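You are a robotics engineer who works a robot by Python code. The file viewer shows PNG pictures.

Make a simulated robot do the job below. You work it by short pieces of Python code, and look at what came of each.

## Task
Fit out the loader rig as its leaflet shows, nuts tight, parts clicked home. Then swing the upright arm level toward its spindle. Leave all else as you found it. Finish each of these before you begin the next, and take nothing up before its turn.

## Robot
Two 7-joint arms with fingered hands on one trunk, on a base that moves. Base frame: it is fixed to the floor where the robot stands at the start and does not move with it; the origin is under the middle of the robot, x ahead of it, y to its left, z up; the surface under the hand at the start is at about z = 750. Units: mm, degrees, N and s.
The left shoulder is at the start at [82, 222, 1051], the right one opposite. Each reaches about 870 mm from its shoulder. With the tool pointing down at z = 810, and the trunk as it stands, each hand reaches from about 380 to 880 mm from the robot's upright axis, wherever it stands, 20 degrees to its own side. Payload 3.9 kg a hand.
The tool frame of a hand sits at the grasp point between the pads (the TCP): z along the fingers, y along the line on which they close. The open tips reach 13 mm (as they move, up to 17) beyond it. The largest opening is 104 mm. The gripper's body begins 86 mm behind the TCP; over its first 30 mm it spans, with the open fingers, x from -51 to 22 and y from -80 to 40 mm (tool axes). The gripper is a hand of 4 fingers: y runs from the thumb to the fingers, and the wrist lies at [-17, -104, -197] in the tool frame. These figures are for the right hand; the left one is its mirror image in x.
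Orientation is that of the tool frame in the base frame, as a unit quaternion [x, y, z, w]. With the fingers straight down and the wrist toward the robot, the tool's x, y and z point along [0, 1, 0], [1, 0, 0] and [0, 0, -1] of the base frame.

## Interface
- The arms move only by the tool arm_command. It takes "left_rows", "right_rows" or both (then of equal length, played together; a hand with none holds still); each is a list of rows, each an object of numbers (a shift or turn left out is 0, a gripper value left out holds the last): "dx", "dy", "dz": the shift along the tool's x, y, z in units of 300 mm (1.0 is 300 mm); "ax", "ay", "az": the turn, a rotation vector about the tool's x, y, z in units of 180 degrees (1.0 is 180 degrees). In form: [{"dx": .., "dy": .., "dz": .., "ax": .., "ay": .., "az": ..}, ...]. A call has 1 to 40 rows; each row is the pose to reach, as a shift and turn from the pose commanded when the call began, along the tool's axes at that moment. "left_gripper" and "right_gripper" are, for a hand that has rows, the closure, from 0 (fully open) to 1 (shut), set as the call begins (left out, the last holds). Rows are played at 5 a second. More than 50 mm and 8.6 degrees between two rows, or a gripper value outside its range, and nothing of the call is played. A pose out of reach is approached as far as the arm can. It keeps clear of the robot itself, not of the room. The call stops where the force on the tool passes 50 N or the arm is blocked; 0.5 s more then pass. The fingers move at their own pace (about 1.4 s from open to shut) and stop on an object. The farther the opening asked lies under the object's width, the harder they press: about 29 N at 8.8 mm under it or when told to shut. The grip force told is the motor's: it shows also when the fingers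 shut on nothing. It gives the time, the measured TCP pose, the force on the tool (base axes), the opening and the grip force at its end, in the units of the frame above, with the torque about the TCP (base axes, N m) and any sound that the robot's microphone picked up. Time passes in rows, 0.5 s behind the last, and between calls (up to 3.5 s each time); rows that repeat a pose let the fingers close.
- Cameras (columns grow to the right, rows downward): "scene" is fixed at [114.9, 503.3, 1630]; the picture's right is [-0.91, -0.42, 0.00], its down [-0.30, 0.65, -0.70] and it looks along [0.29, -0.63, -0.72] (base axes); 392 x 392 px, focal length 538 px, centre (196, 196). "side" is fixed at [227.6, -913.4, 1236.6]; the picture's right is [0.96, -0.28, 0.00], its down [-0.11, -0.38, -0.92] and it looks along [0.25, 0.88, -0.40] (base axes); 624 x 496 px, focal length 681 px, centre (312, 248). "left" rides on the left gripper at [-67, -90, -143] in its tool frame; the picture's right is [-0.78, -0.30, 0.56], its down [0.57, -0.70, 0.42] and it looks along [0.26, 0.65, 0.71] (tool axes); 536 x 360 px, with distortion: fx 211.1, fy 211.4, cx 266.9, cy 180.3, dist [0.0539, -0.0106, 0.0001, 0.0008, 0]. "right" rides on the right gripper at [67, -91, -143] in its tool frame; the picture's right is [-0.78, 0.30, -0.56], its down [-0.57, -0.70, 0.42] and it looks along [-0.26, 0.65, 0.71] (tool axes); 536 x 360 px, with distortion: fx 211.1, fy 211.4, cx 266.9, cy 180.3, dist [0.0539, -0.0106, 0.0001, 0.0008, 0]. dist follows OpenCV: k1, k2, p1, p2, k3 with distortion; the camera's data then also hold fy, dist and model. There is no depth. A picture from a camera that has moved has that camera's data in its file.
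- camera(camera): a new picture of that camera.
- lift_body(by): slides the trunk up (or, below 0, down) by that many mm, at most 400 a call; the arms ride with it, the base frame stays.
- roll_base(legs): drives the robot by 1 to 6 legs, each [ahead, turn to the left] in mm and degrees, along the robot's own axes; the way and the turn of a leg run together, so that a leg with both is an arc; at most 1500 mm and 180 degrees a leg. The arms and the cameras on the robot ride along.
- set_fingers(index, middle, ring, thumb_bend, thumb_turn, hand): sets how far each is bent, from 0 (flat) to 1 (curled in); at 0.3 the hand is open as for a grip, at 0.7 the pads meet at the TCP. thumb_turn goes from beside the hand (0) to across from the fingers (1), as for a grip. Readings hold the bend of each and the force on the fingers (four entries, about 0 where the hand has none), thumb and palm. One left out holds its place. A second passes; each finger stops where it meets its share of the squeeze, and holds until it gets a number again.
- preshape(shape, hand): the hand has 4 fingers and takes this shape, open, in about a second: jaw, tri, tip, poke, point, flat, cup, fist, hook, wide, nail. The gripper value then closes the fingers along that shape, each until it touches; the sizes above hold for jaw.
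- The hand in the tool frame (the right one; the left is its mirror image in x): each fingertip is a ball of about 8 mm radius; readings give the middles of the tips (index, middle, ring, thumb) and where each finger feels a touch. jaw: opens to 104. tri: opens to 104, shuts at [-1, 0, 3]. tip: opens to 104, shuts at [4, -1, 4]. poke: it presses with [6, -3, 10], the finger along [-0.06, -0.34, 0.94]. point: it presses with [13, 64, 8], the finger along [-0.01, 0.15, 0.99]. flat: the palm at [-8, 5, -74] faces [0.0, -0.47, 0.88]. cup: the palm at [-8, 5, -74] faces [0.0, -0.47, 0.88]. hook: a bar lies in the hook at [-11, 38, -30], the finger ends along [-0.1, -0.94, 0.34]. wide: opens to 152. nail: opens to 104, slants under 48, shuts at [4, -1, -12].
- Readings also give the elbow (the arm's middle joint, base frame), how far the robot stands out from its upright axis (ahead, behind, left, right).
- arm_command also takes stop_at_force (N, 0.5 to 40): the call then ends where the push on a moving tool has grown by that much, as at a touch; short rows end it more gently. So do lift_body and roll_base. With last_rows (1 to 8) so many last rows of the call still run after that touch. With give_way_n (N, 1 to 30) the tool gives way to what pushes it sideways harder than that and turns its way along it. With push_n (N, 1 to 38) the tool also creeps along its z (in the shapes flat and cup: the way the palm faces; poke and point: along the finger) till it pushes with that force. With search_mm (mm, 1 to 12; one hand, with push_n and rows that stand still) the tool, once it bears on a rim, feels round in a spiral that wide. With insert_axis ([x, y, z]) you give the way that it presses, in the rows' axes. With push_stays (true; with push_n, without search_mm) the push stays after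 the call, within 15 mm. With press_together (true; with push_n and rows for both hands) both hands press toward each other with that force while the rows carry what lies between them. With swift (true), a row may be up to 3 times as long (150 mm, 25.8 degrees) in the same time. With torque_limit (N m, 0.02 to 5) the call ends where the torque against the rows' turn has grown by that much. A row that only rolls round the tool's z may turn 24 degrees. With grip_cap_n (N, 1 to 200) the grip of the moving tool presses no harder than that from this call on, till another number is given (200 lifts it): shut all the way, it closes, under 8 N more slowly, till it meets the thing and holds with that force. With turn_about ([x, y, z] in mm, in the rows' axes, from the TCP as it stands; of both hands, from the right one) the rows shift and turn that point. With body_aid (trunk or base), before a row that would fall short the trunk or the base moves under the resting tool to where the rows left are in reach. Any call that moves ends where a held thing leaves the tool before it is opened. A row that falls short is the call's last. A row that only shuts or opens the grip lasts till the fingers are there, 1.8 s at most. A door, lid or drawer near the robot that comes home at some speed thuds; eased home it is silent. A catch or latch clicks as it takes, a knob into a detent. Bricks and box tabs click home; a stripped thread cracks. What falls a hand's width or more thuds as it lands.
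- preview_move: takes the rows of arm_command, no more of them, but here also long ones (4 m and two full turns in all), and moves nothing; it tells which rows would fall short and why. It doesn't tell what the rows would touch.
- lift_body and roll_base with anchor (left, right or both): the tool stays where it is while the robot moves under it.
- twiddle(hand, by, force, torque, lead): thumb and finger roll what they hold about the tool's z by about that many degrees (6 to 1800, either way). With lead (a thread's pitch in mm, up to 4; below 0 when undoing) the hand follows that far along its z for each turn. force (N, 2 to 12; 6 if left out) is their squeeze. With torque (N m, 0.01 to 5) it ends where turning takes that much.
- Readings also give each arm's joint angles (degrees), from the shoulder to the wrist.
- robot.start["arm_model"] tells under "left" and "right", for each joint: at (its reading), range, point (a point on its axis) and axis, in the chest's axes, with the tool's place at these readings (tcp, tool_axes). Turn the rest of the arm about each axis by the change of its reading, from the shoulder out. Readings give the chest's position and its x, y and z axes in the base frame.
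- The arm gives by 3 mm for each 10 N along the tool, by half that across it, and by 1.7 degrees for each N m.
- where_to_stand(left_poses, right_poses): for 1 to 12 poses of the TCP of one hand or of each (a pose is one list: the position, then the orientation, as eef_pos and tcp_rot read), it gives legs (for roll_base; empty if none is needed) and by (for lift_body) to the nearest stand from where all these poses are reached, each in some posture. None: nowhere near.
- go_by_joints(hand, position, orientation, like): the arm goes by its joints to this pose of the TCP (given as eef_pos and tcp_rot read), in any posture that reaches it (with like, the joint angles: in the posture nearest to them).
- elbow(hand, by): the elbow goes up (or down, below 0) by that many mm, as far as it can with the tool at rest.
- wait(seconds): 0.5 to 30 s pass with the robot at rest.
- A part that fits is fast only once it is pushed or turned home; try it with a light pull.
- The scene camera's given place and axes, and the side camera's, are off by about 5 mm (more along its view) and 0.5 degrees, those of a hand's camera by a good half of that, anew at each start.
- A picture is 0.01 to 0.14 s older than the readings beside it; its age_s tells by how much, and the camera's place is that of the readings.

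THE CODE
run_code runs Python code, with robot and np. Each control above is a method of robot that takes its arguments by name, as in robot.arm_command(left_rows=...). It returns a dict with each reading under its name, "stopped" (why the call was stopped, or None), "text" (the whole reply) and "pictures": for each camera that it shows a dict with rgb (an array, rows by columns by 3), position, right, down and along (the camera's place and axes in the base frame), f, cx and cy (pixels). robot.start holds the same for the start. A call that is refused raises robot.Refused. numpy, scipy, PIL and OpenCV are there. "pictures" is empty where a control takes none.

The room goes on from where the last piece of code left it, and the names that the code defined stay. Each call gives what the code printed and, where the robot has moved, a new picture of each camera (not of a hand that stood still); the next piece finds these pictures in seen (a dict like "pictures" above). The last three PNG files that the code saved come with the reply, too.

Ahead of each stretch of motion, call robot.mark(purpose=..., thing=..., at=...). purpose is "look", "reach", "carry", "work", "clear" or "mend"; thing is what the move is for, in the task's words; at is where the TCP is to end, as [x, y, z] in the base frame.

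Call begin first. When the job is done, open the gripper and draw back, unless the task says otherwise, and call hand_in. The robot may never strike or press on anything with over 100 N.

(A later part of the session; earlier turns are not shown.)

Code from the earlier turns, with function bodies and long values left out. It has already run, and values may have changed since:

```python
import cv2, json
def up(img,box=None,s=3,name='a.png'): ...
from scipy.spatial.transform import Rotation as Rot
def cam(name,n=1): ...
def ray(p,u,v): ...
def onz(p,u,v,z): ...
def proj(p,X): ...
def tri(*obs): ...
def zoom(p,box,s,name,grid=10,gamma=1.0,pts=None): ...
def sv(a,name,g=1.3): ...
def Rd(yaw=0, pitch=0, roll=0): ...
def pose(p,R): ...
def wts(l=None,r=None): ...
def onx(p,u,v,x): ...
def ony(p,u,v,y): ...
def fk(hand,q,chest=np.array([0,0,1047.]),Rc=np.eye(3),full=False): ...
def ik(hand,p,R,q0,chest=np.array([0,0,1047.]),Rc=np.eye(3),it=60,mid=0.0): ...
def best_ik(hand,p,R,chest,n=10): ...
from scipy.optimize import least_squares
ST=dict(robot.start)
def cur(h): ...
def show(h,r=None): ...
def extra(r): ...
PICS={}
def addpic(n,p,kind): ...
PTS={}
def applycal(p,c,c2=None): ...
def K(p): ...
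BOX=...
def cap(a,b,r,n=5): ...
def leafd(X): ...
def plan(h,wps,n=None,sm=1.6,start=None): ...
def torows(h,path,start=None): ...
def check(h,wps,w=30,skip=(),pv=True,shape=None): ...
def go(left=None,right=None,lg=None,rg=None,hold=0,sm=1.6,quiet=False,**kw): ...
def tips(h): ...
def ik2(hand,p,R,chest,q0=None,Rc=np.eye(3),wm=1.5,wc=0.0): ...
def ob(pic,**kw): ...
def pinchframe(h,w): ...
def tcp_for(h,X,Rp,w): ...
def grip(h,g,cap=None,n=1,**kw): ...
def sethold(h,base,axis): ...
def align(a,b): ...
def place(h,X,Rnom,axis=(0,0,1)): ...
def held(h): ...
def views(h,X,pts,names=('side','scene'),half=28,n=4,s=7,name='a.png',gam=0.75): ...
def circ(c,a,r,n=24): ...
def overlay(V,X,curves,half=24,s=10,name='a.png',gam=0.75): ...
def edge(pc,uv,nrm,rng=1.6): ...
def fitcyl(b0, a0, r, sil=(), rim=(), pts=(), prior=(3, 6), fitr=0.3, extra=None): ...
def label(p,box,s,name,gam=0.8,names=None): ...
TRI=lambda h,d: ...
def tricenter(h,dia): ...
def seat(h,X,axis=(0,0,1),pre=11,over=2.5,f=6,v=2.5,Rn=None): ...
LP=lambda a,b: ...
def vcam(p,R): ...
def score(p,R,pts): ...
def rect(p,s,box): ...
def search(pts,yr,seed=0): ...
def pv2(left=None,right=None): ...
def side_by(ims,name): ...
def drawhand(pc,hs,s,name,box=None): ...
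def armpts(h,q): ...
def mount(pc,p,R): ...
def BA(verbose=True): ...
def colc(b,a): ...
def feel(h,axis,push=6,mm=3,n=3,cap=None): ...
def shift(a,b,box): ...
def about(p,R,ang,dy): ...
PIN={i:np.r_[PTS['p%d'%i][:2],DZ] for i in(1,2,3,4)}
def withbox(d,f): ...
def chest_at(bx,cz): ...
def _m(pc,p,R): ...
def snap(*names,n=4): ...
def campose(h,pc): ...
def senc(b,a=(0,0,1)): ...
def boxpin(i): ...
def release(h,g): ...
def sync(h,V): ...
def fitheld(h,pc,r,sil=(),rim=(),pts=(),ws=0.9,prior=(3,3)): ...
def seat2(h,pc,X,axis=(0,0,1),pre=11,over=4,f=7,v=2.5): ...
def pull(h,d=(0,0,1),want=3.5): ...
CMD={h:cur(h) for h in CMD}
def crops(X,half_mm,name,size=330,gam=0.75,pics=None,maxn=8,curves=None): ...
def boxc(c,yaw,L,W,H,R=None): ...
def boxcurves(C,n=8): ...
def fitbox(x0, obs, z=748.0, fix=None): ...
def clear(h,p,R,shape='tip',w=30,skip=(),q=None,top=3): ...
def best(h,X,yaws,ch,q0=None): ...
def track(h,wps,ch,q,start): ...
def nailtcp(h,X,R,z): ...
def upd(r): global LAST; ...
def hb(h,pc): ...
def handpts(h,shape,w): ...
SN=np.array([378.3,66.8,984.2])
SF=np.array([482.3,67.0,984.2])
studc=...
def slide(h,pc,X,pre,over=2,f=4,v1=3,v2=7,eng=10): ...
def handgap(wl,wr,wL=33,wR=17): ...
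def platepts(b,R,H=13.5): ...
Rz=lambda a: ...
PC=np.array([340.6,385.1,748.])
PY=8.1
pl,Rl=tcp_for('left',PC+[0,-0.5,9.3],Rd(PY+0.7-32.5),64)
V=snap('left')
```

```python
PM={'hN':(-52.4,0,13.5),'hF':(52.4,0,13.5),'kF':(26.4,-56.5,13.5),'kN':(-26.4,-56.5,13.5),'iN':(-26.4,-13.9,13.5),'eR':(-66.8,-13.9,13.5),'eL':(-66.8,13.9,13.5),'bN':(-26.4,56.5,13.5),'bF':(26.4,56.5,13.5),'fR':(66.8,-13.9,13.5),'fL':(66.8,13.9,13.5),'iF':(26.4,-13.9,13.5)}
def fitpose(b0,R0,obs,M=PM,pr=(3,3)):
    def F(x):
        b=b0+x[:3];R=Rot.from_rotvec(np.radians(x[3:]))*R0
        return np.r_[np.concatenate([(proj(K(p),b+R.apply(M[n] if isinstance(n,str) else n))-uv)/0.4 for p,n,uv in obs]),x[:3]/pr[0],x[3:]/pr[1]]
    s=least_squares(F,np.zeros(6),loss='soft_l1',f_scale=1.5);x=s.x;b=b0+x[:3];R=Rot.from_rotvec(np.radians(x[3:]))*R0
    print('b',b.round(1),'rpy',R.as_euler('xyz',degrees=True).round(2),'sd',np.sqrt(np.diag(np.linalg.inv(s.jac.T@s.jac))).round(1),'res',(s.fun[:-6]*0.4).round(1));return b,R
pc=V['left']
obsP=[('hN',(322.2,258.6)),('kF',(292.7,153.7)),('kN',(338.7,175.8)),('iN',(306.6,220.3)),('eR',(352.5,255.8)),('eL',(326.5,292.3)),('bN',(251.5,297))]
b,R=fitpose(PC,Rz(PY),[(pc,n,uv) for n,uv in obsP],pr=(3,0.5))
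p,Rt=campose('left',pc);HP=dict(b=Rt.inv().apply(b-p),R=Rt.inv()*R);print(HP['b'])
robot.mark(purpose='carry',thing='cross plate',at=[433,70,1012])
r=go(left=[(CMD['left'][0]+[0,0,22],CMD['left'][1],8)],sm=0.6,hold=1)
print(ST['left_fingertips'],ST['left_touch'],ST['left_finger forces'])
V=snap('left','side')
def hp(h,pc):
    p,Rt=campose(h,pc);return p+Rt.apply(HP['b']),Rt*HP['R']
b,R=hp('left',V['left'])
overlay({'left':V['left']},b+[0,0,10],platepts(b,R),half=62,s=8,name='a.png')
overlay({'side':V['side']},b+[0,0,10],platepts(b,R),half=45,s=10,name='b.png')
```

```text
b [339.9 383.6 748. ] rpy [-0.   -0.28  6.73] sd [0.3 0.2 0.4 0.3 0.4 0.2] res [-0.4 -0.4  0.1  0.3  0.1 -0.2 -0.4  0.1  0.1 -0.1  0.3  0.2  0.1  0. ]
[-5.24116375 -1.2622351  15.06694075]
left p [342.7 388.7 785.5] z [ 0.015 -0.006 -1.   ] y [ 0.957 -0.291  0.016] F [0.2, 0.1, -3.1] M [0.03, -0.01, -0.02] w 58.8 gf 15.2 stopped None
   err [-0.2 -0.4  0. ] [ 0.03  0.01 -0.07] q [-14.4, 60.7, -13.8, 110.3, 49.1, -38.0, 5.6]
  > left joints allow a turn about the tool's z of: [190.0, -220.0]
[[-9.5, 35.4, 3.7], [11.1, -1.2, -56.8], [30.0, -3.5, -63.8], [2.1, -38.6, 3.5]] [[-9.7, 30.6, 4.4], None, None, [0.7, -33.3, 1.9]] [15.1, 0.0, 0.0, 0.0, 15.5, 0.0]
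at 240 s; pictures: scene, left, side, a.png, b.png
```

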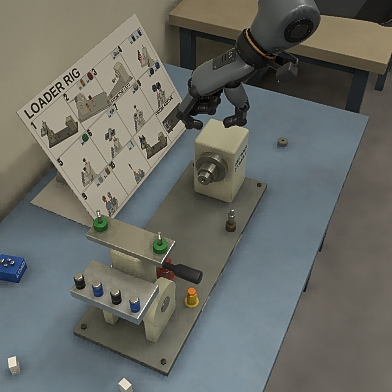

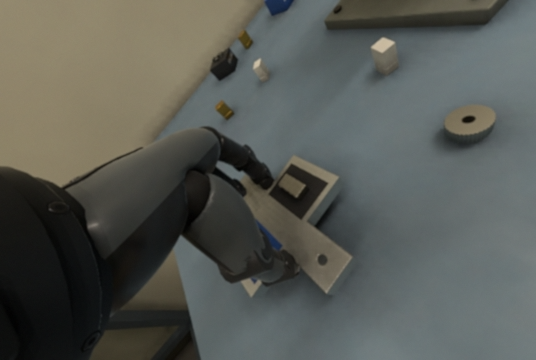

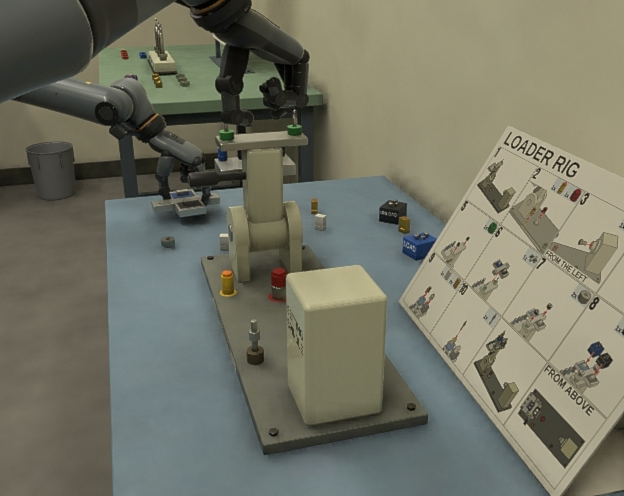

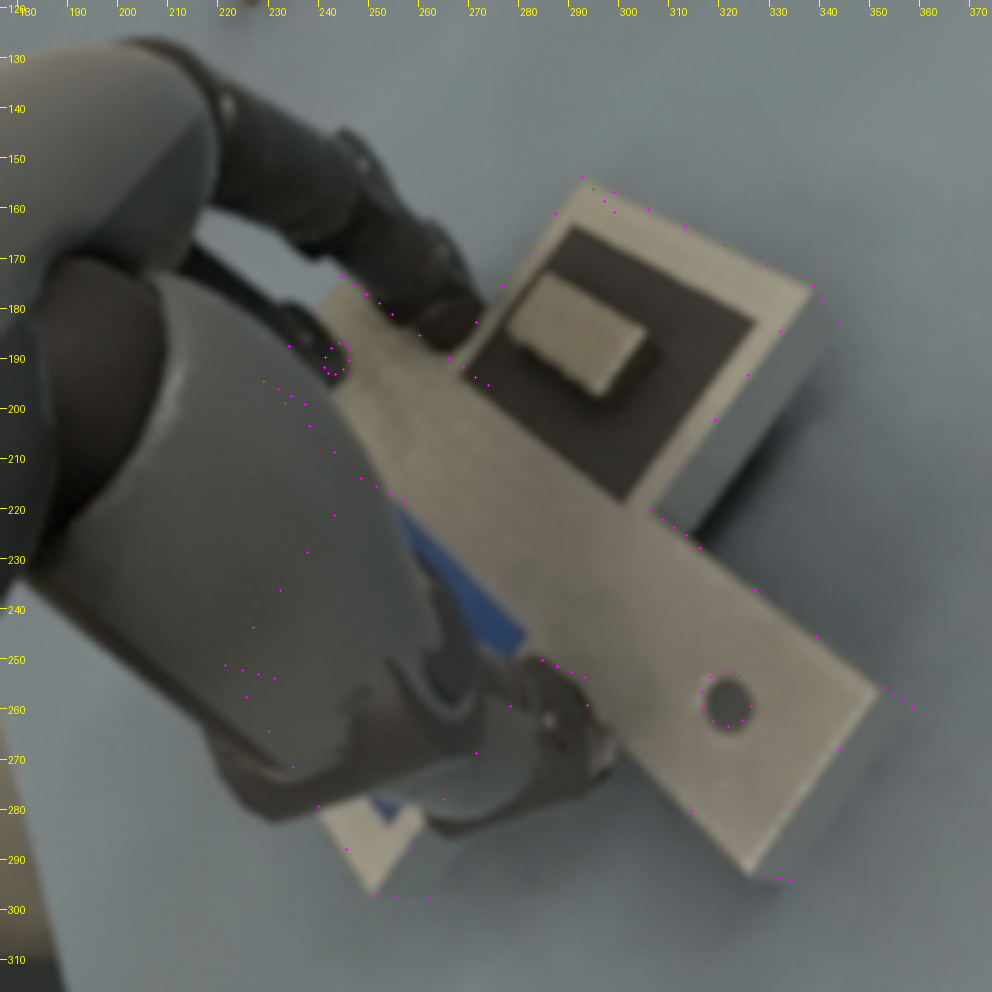

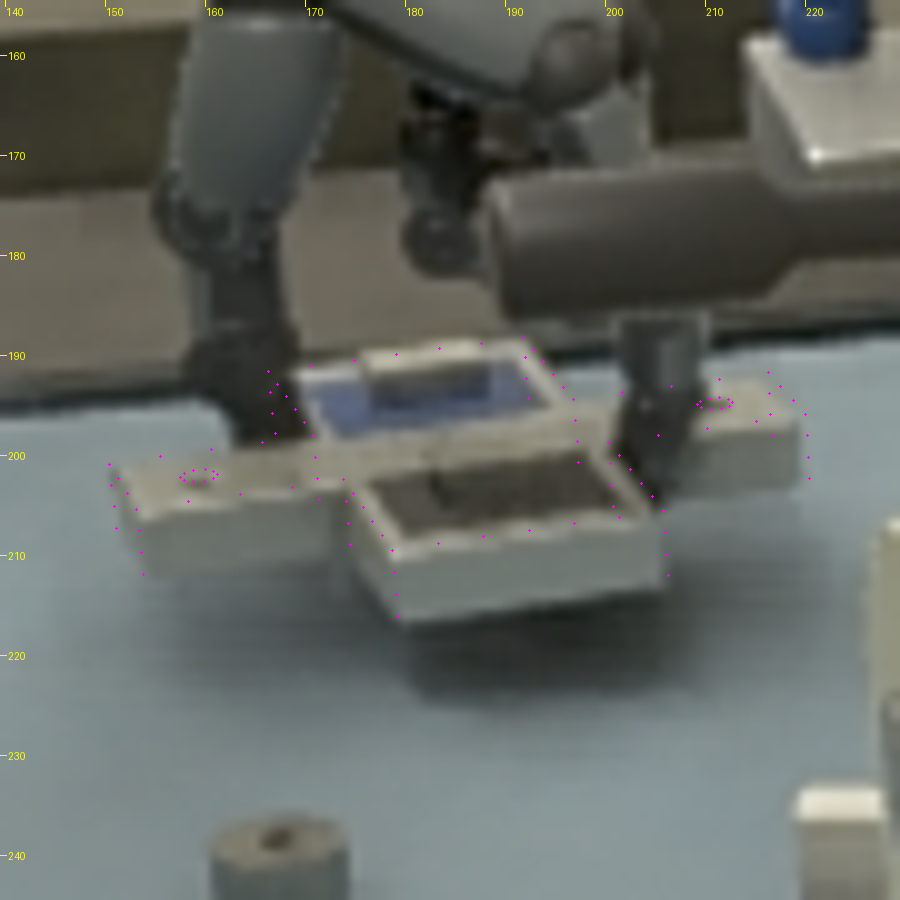

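```python
def shift(pa,pb,box):
    A=pa['f32'].mean(2)[box[1]:box[3],box[0]:box[2]].astype(np.float32);B=pb['f32'].mean(2)[box[1]:box[3],box[0]:box[2]].astype(np.float32)
    w=np.eye(2,3,dtype=np.float32);cc,w=cv2.findTransformECC(A,B,w,cv2.MOTION_TRANSLATION,(3,100,1e-5),None,1);return w[:,2].round(2),round(cc,3)
import cv2
Va=V;V=snap('left','side')
print(shift(Va['left'],V['left'],(272,160,330,215)),shift(Va['left'],V['left'],(312,248,333,268)),shift(Va['side'],V['side'],(148,188,222,218)))
XP=(SN+SF)/2+[0,0,11.6];yP=np.degrees(np.arctan2(*(SF-SN)[[1,0]]));print(XP,yP)
def placeP(X,R):
    Rt=R*HP['R'].inv();return np.array(X,float)-Rt.apply(HP['b']),Rt
pP,RP=placeP(XP+[0,0,32],Rz(yP));print(pP,RP.apply([0,1,0]))
wl=[(CMD['left'][0]+[0,0,40],CMD['left'][1],25),((385,350,960),RP,40),((415,250,1065),RP,40),((430,110,1068),RP,40),(pP+[0,2,14],RP,25),(pP,RP,8)]
check('left',wl+[(pP-[0,0,32],RP)],w=59,skip=('table',),pv=False);pv2(left=wl+[(pP-[0,0,32],RP)])
mn={}
for p,Rt in plan('left',wl):
    b=p+Rt.apply(HP['b']);X=np.vstack(platepts(b,Rt*HP['R'],H=0.01))
    for n,(lo,hi) in BOX.items():
        d=np.linalg.norm(np.maximum(0,np.maximum(np.array(lo)-X,X-np.array(hi))),axis=1).min();mn[n]=min(mn.get(n,999),round(d,1))
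print(sorted((v,k) for k,v in mn.items())[:6]);print(handgap(wl,[(CMD['right'][0],CMD['right'][1])],59,33))
```

```text
(array([-0.,  0.], dtype=float32), 1.0) (array([ 0.01, -0.01], dtype=float32), 1.0) (array([-0., -0.], dtype=float32), 1.0)
[430.3  66.9 995.8] 0.11018405554297685
[ 433.46285133   71.32091132 1042.85083562] [ 0.91634436 -0.40029261  0.00887873]
left 19 rows; q end [ 50.  56. -53. 122.  47. -71.  50.] err 0.0 min margin 17 [(5.4, 'gF', 18, [-7, 38, 4]), (8.2, 'gN', 18, [0, -38, 2]), (9.5, 'studF', 17, [-7, 38, 4]), (13.7, 'studN', 17, [0, -38, 2])]
every row is in reach
[(np.float64(6.8), 'studF'), (np.float64(6.8), 'studN'), (np.float64(30.8), 'table'), (np.float64(32.0), 'gF'), (np.float64(32.0), 'gN'), (np.float64(43.8), 'top')]
[504. 494. 478. 458. 439. 421. 396. 366. 338. 310. 275. 238. 200. 168. 146. 136. 136. 135.]
at 240 s; pictures: scene, side
```

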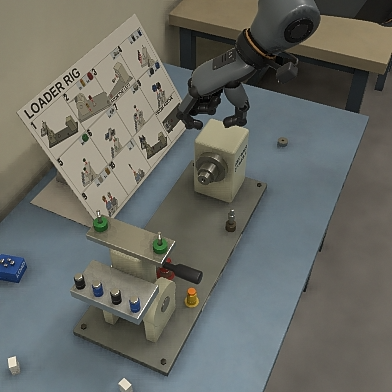

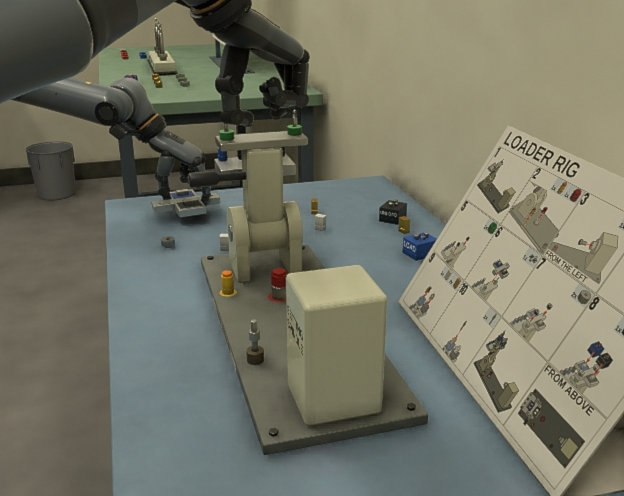

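```python
wl=[(CMD['left'][0]+[0,0,40],CMD['left'][1],22),((385,350,960),RP,34),((415,250,1062),RP,34),((430,110,1066),RP,34),(pP+[0,2,14],RP,22),(pP,RP,8)]
r=go(left=wl,sm=2.2)
print(ST['left_fingertips'],ST['left_touch'],ST['left_finger forces'])
V=snap('left','right','side','scene')
b,R=hp('left',V['left']);print(b,R.as_euler('xyz',degrees=True))
print(shift(Va['left'],V['left'],(275,165,325,212)),shift(Va['left'],V['left'],(312,248,333,268)))
cv=platepts(b,R)+studc(SN)+studc(SF)
overlay({'left':V['left']},b+[0,0,10],cv,half=62,s=8,name='a.png')
overlay({'side':V['side']},b+[0,0,0],cv,half=58,s=10,name='b.png')
overlay({'right':V['right']},b+[0,0,0],cv,half=58,s=10,name='c.png')
```

```text
left p [ 432.9   71.4 1044.1] z [ 0.014 -0.01  -1.   ] y [ 0.916 -0.401  0.017] F [-0.2, 0.5, -2.9] M [0.0, -0.03, 0.01] w 58.6 gf 15.0 stopped None
   err [-0.6  0.1  1.2] [-0.11 -0.44 -0.07] q [46.0, 49.7, -42.3, 122.5, 46.1, -80.1, 44.3]
  > left joints allow a turn about the tool's z of: [210.0, -120.0]
[[-9.5, 35.4, 3.7], [11.1, -1.2, -56.8], [30.0, -3.5, -63.8], [1.5, -38.3, 2.7]] [[-10.3, 29.8, 4.3], None, None, [0.8, -33.6, 2.8]] [15.6, 0.0, 0.1, 0.1, 15.9, 0.0]
[ 430.0787443    67.77226896 1028.2057119 ] [-0.07346814 -0.31987429 -0.00750363]
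(array([0.2 , 0.02], dtype=float32), 0.991) (array([ 0.54, -0.15], dtype=float32), 0.983)
at 246 s; pictures: scene, left, side, a.png, b.png, c.png
```

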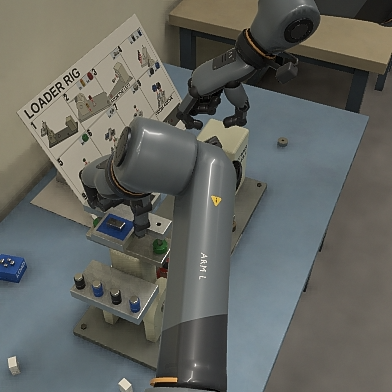

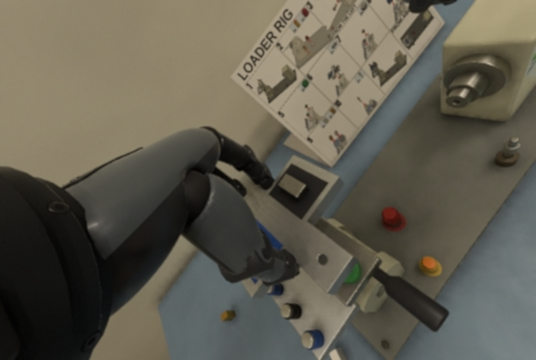

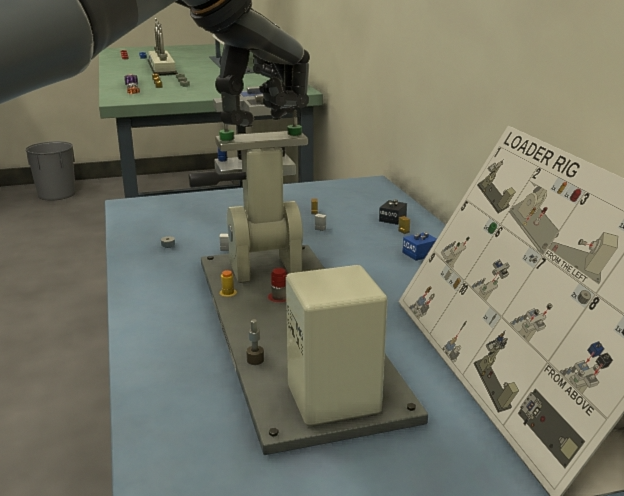

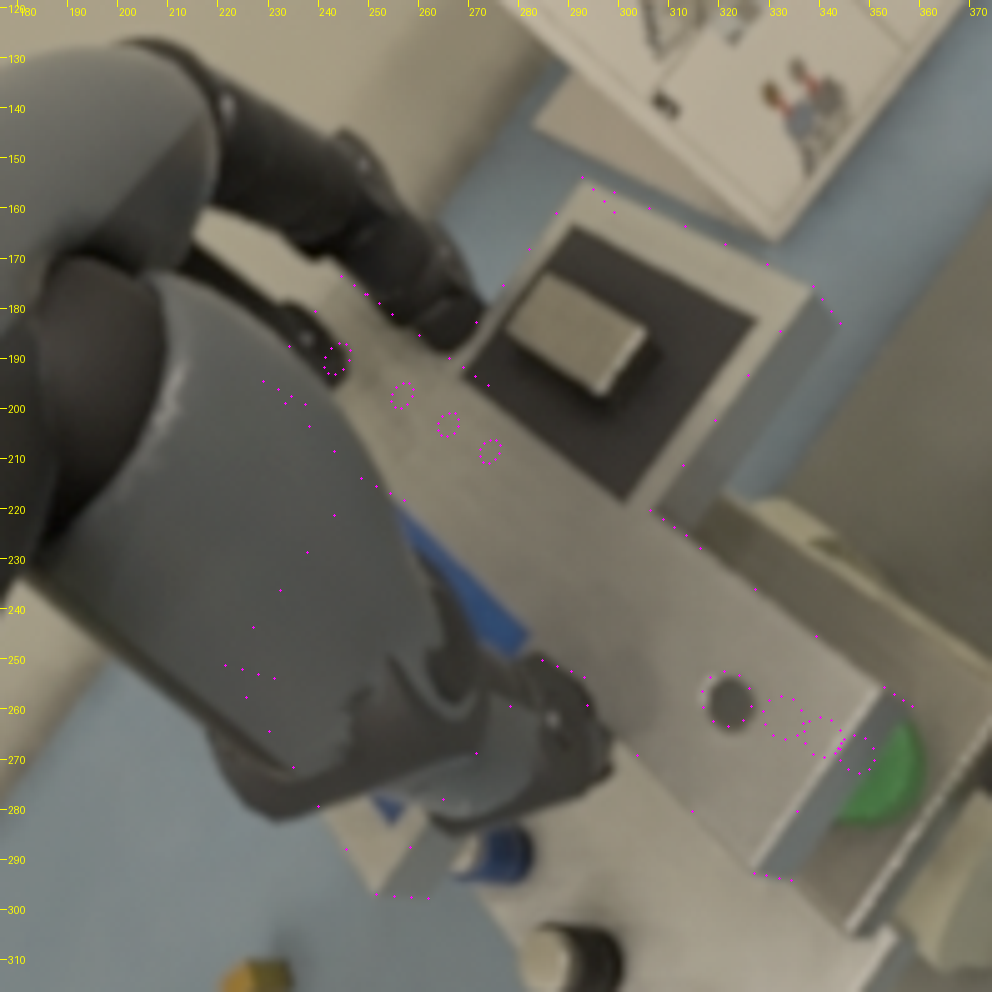

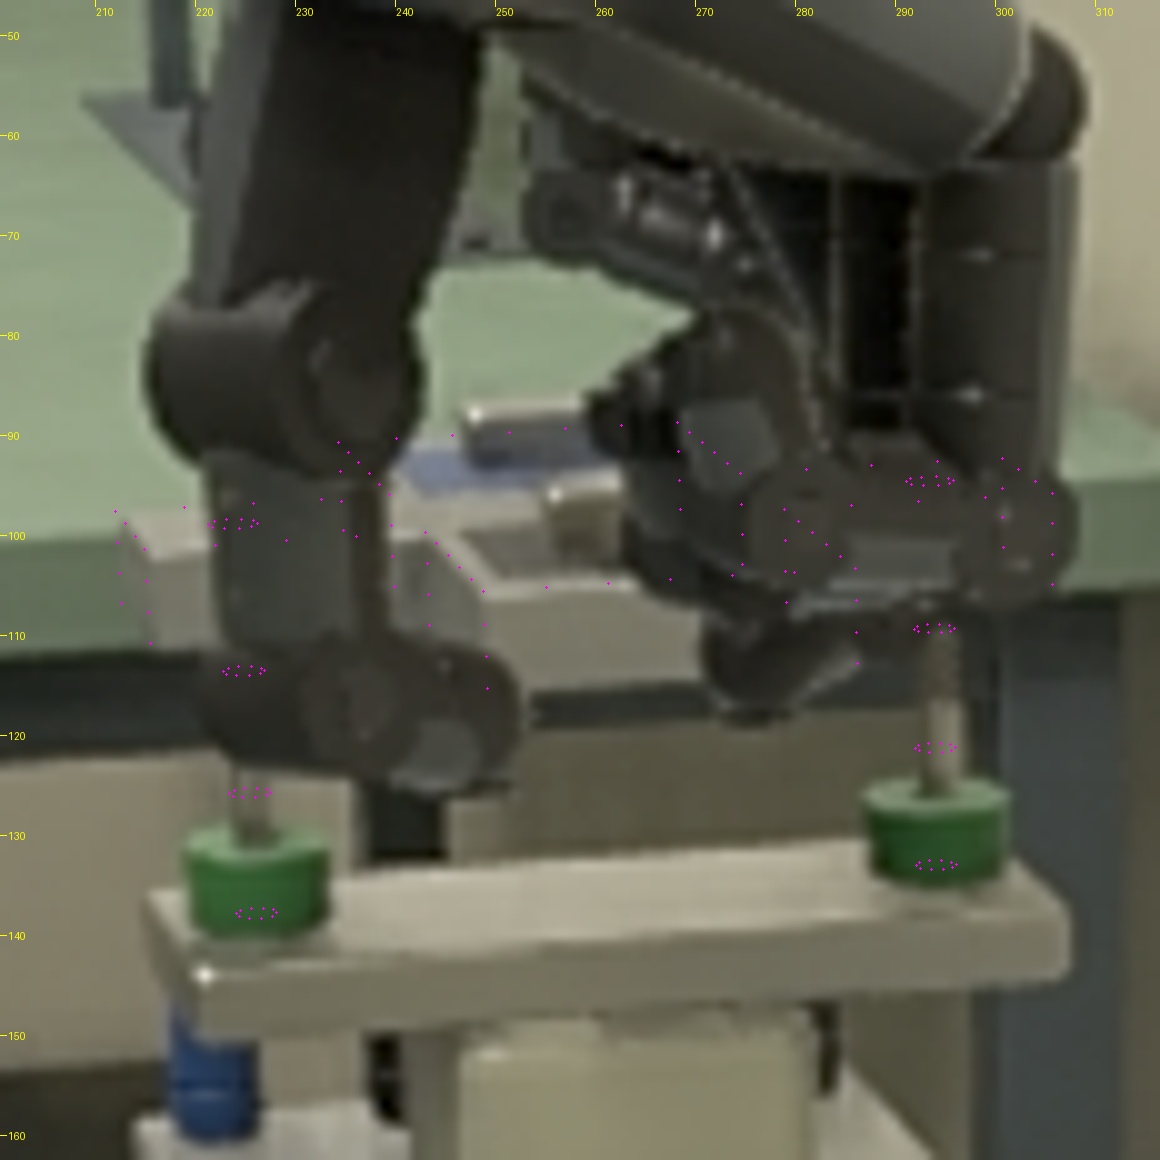

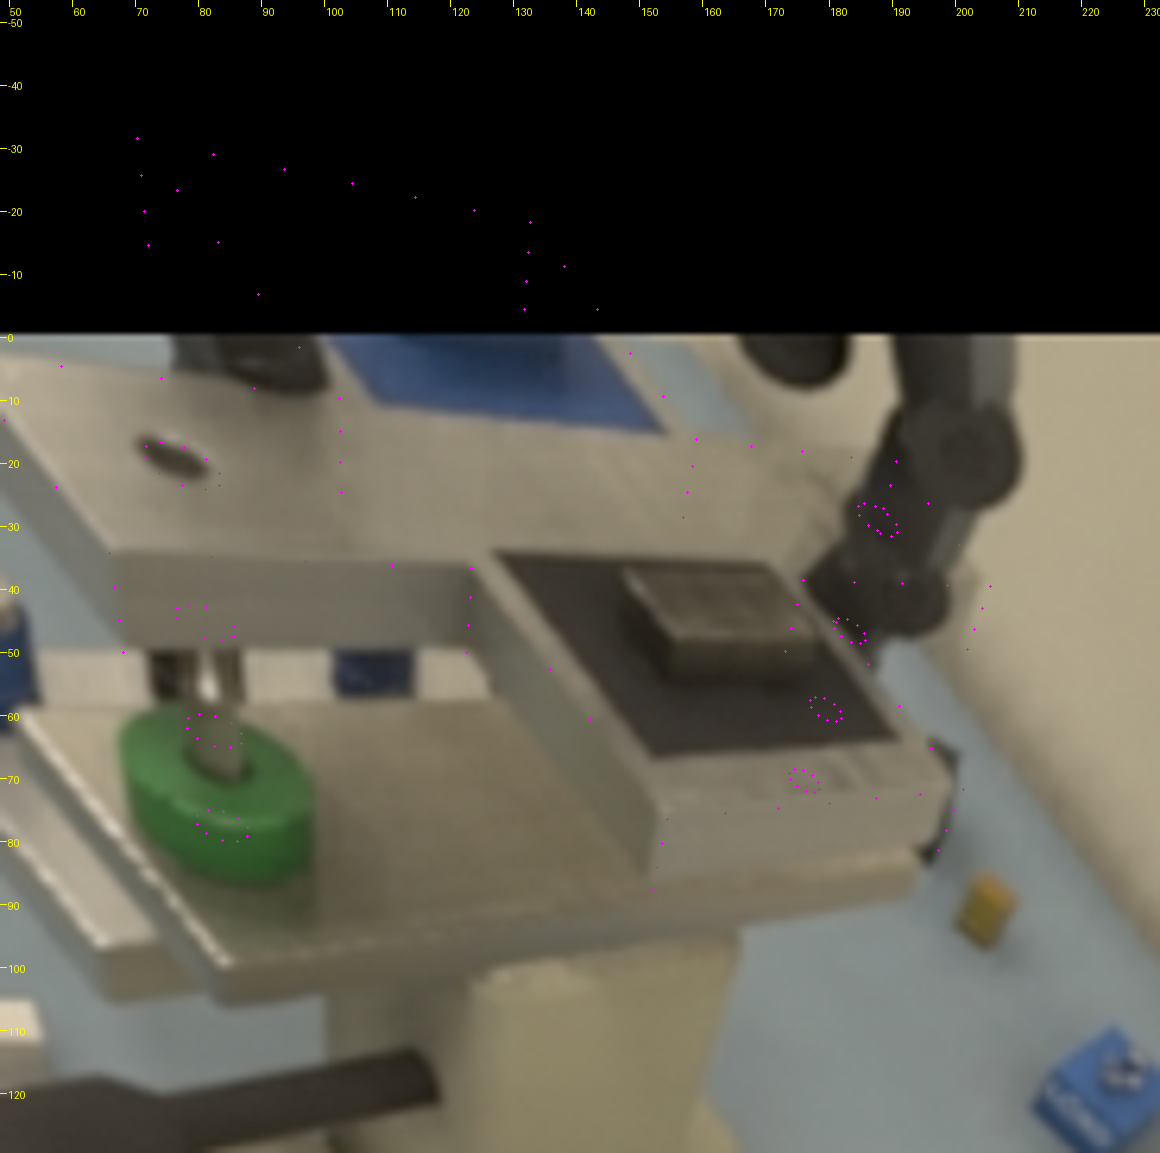

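```python
addpic('L18',V['left'],'left');addpic('R12',V['right'],'right');addpic('C2',V['scene'],'scene');addpic('S2',V['side'],'side')
overlay({'scene':V['scene']},b+[0,20,0],platepts(b,R),half=48,s=12,name='a.png')
label(V['left'],(270,190,470,360),6,'b.png')
label(V['right'],(20,0,220,130),7,'c.png')
```

```text
at 246 s; pictures: a.png, b.png, c.png
```

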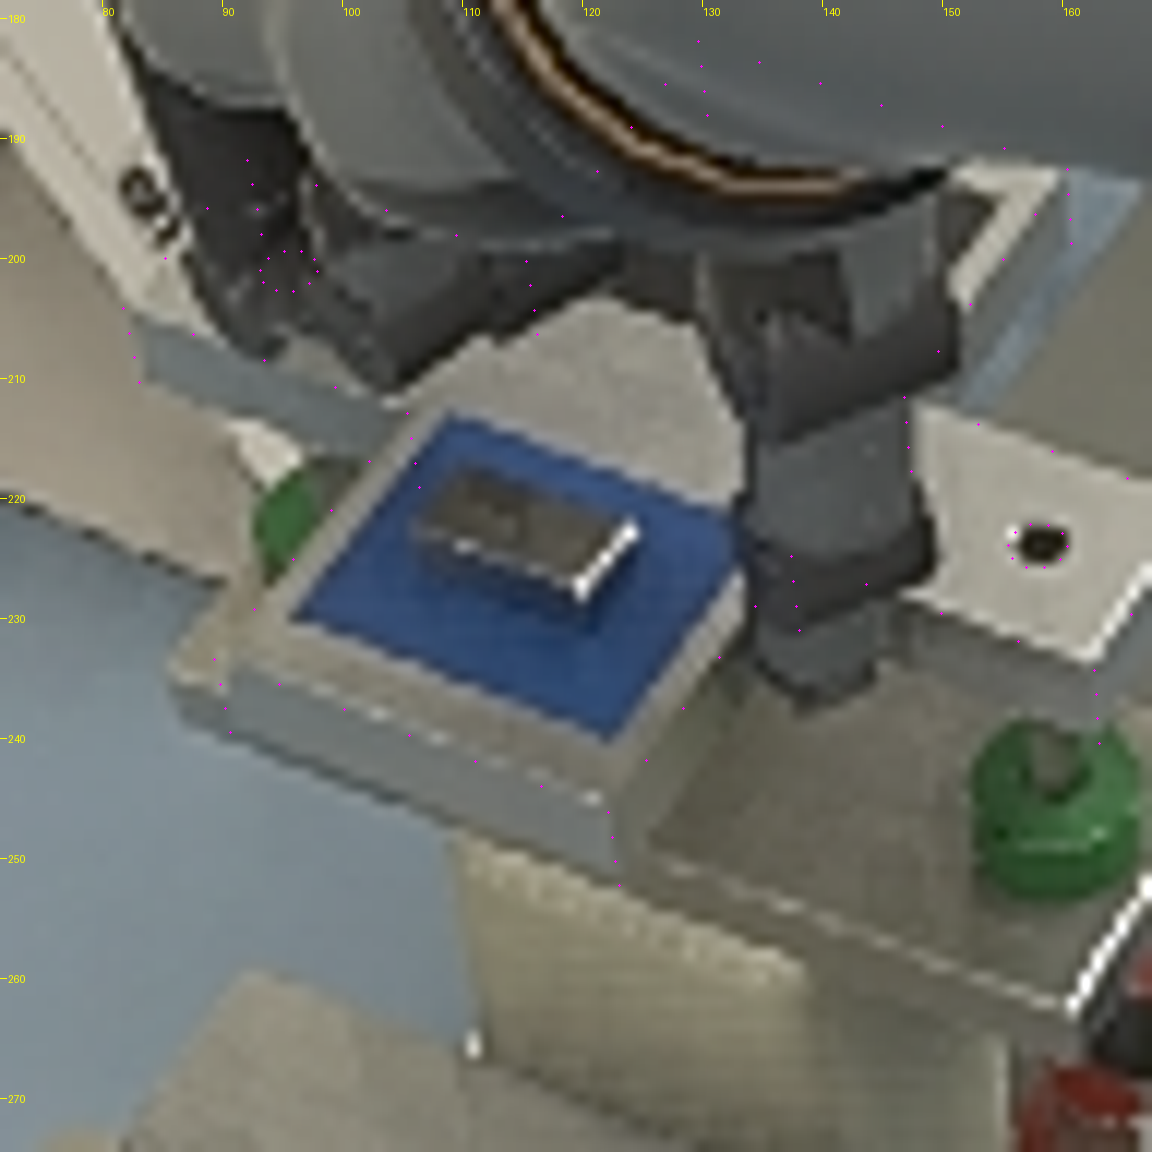

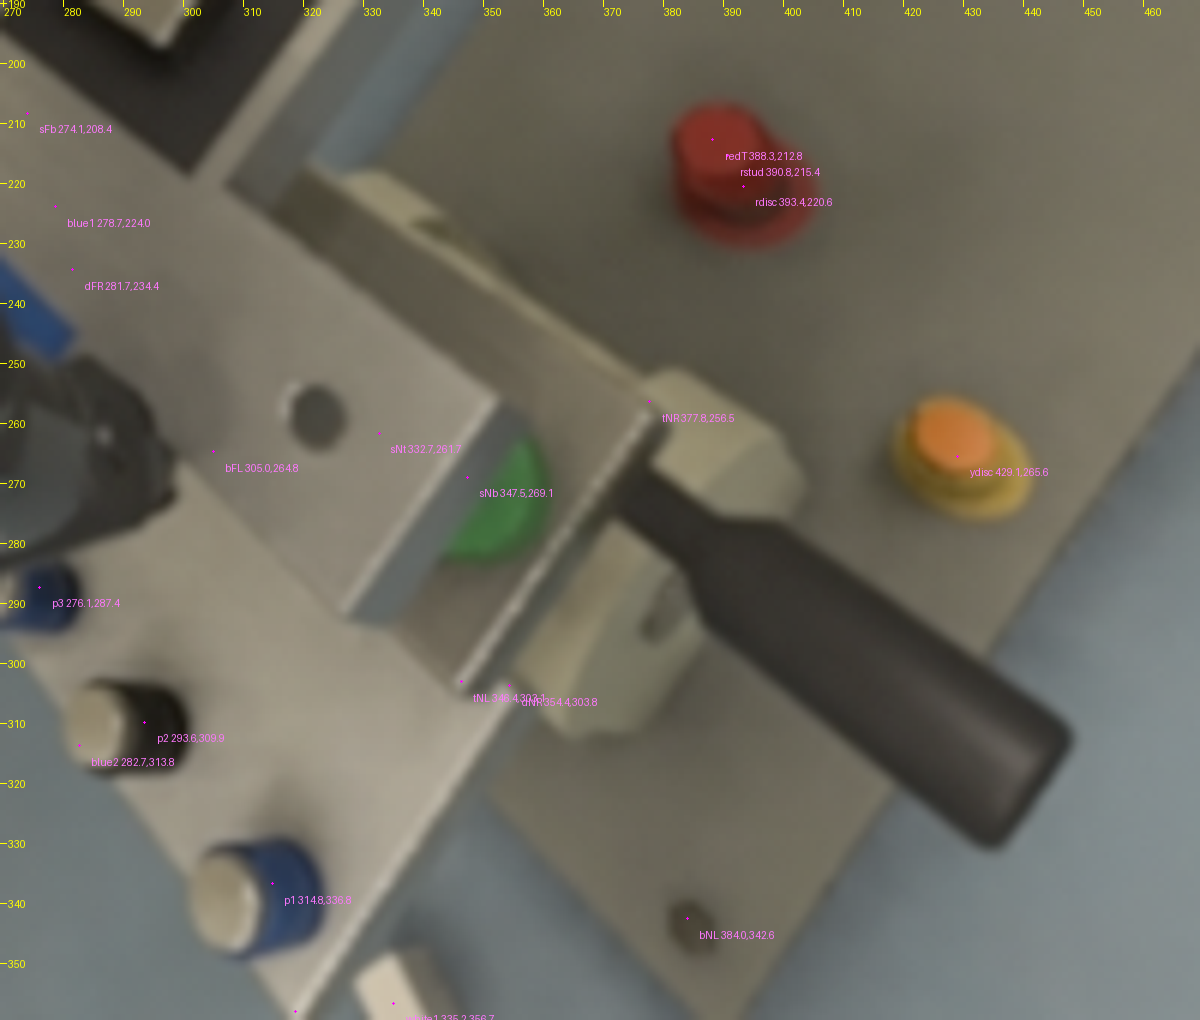

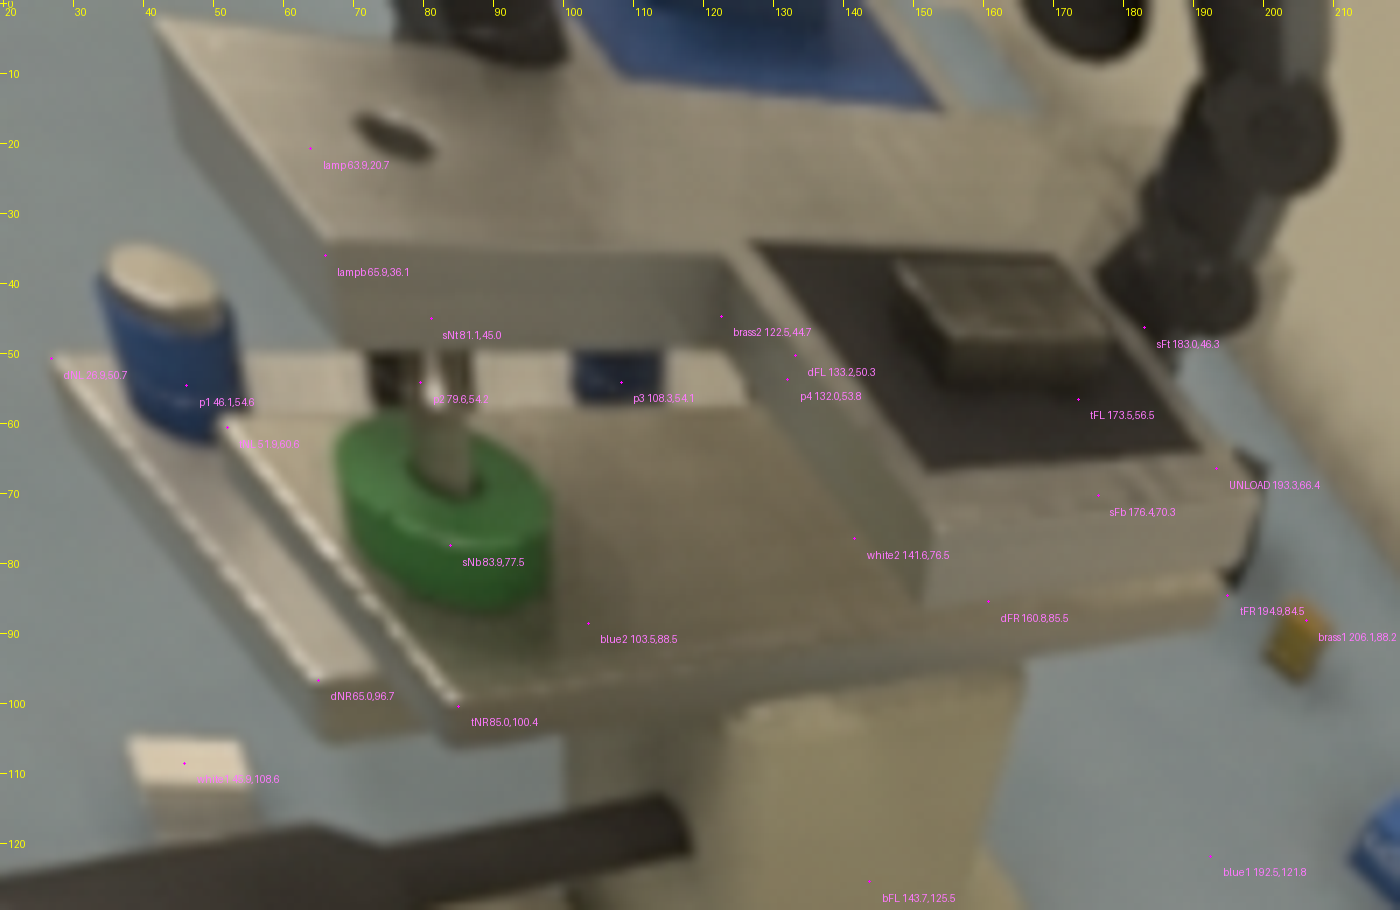

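```python
def fitrel(b0,R0,obs,lm,M=PM,pr=(3,2)):
    # obs: (picname,model pt,uv); lm: (picname,X,uv); per-picture small pose corrections
    nm=sorted({o[0] for o in obs});ks={n:K(PICS[n]) for n in nm}
    def un(x): return b0+x[:3],Rot.from_rotvec(np.radians(x[3:6]))*R0,{n:applycal(ks[n],x[6+6*i:12+6*i]) for i,n in enumerate(nm)}
    sg=np.concatenate([[.8,.8,.8,.15,.15,.15] if PICS[n]['kind'] in('left','right') else [.2,.2,.2,.02,.02,.02] for n in nm])
    def F(x):
        b,R,k=un(x)
        return np.r_[np.concatenate([(proj(k[p],b+R.apply(M[n] if isinstance(n,str) else n))-uv)/0.4 for p,n,uv in obs]+[(proj(k[p],np.array(X,float))-uv)/0.4 for p,X,uv in lm]),x[:3]/pr[0],x[3:6]/pr[1],x[6:]/sg]
    s=least_squares(F,np.zeros(6+6*len(nm)),loss='soft_l1',f_scale=1.5);b,R,k=un(s.x);n=2*(len(obs)+len(lm))
    print('b',b.round(2),'rpy',R.as_euler('xyz',degrees=True).round(2),'sd',np.sqrt(np.diag(np.linalg.inv(s.jac.T@s.jac)))[:6].round(2));print('res',(s.fun[:n]*0.4).round(1).reshape(-1,2).tolist());return b,R,k
obs=[('L18',n,uv) for n,uv in[('hN',(322.5,259)),('kF',(293.2,154.2)),('kN',(339,176)),('iN',(306.7,220.4)),('eR',(352.8,255.7)),('eL',(326.5,292.5)),('bN',(251.3,297.2))]]
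obs+=[('R12',n,uv) for n,uv in[('hN',(75.8,19.1)),('eR',(66,33.6)),('iN',(122.5,35.4)),('kN',(153.4,73.2)),('kF',(199.8,70)),('eL',(41,2.5))]]
obs+=[('C2',n,uv) for n,uv in[('hN',(158.3,224)),('eL',(162.7,233.8)),('bN',(122.2,245.8)),('bF',(89.7,233.5)),('fL',(82.2,204.3))]]
obs+=[('S2',n,uv) for n,uv in[('eL',(212.6,97.9)),('eR',(215.6,102.2)),('kN',(249,106))]]
lm=[('L18',PTS['tNL'],(346,304)),('L18',PTS['tNR'],(377.3,257.5)),('L18',PIN[1]+[0,0,24.3],(306.3,339.5)),('L18',PIN[2]+[0,0,24.3],(285,310.2)),('L18',PTS['bNL'],(384.2,343.5)),('L18',PTS['redT'],(388.8,212.8)),
    ('R12',PTS['tNR'],(84.3,99.5)),('R12',PTS['tNL'],(51,60)),('R12',SN+[0,0,11.6],(82.8,67.3)),('R12',PIN[1]+[0,0,24.3],(42.6,39)),('R12',PTS['dNR'],(64.7,96.5)),('R12',PTS['tFR'],(193.8,83.6)),
    ('C2',SN+[0,0,11.6],(159.6,243.3))]
bf,Rf,kk=fitrel(b,R,obs,lm)
print('holes',(bf+Rf.apply([-52.3,0,0])).round(1),(bf+Rf.apply([52.3,0,0])).round(1),SN,SF)
```

```text
b [ 430.13   67.57 1028.11] rpy [-0.12 -0.39  0.09] sd [0.19 0.26 0.34 0.29 0.28 0.17]
res [[-0.6, -0.5], [-0.3, -0.1], [-0.1, -0.2], [-0.5, 0.2], [-0.1, 0.4], [0.3, 0.4], [0.1, 0.1], [0.6, 0.5], [-0.5, -0.2], [0.0, 0.2], [0.4, 2.1], [0.6, 0.5], [-0.5, -0.2], [-0.0, -0.1], [0.1, 0.3], [0.1, 0.3], [-0.1, -0.1], [-0.2, -0.2], [-0.2, 0.1], [-0.3, -0.5], [0.2, -0.0], [0.1, -0.1], [0.4, -0.2], [0.8, -0.7], [0.5, -0.0], [-0.4, 0.1], [-0.3, 0.7], [0.1, -0.3], [0.2, -0.4], [-0.5, -0.4], [-0.1, 1.5], [-0.2, -0.6], [0.4, -0.2], [-0.0, 0.2]]
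holes [ 377.8   67.5 1027.7] [ 482.4   67.7 1028.5] [378.3  66.8 984.2] [482.3  67.  984.2]
at 246 s; pictures: none, as the robot has not moved
```

```python
pm,Rm_=campose('left',V['left'])
dR=Rz(yP)*Rf.inv();XP=(SN+SF)/2+[0,0,11.6]
pt=XP+dR.apply(pm-bf)+(CMD['left'][0]-pm);Rt=dR*CMD['left'][1];print(pt,CMD['left'][0],np.degrees(dR.as_rotvec()))
z=np.array([0,0,1.])
r=go(left=[(pt+29*z,Rt,2),(pt+18*z,Rt,2.5),(pt+3*z,Rt,5),(pt-2.5*z,Rt,2.5)],stop_at_force=4,sm=1.0,quiet=True);show('left')
print(cur('left')[0]-pt,ST['left_fingertips'],ST['left_touch'],ST['left_finger forces'])
V=snap('left','right','side','scene')
cv=platepts(XP,Rz(yP))+studc(SN)+studc(SF)
overlay({'left':V['left']},XP+[0,0,10],cv,half=62,s=7,name='a.png')
overlay({'right':V['right'],'side':V['side']},XP+[-10,0,0],cv,half=58,s=7,name='b.png')
```

```text
[ 433.51290413   70.64828058 1011.02870533] [ 433.2377108    71.35254679 1043.35050137] [0.11633638 0.3948884  0.01893695]
  > left joints allow a turn about the tool's z of: [210.0, -120.0]
left p [ 433.    71.6 1009.8] z [ 0.009 -0.006 -1.   ] y [ 0.918 -0.397  0.011] F [0.5, -0.1, 0.2] M [-0.02, -0.01, -0.01] w 58.1 gf 15.1 stopped None
[-0.51290413  0.95171942 -1.22870533] [[-9.5, 35.4, 3.7], [11.1, -1.2, -56.8], [30.0, -3.5, -63.8], [1.5, -38.3, 2.7]] [[-10.2, 32.1, 3.5], None, None, [-0.2, -34.3, 2.8]] [18.6, 0.0, 0.1, 0.0, 17.6, 0.0]
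at 248 s; pictures: scene, left, side, a.png, b.png
```

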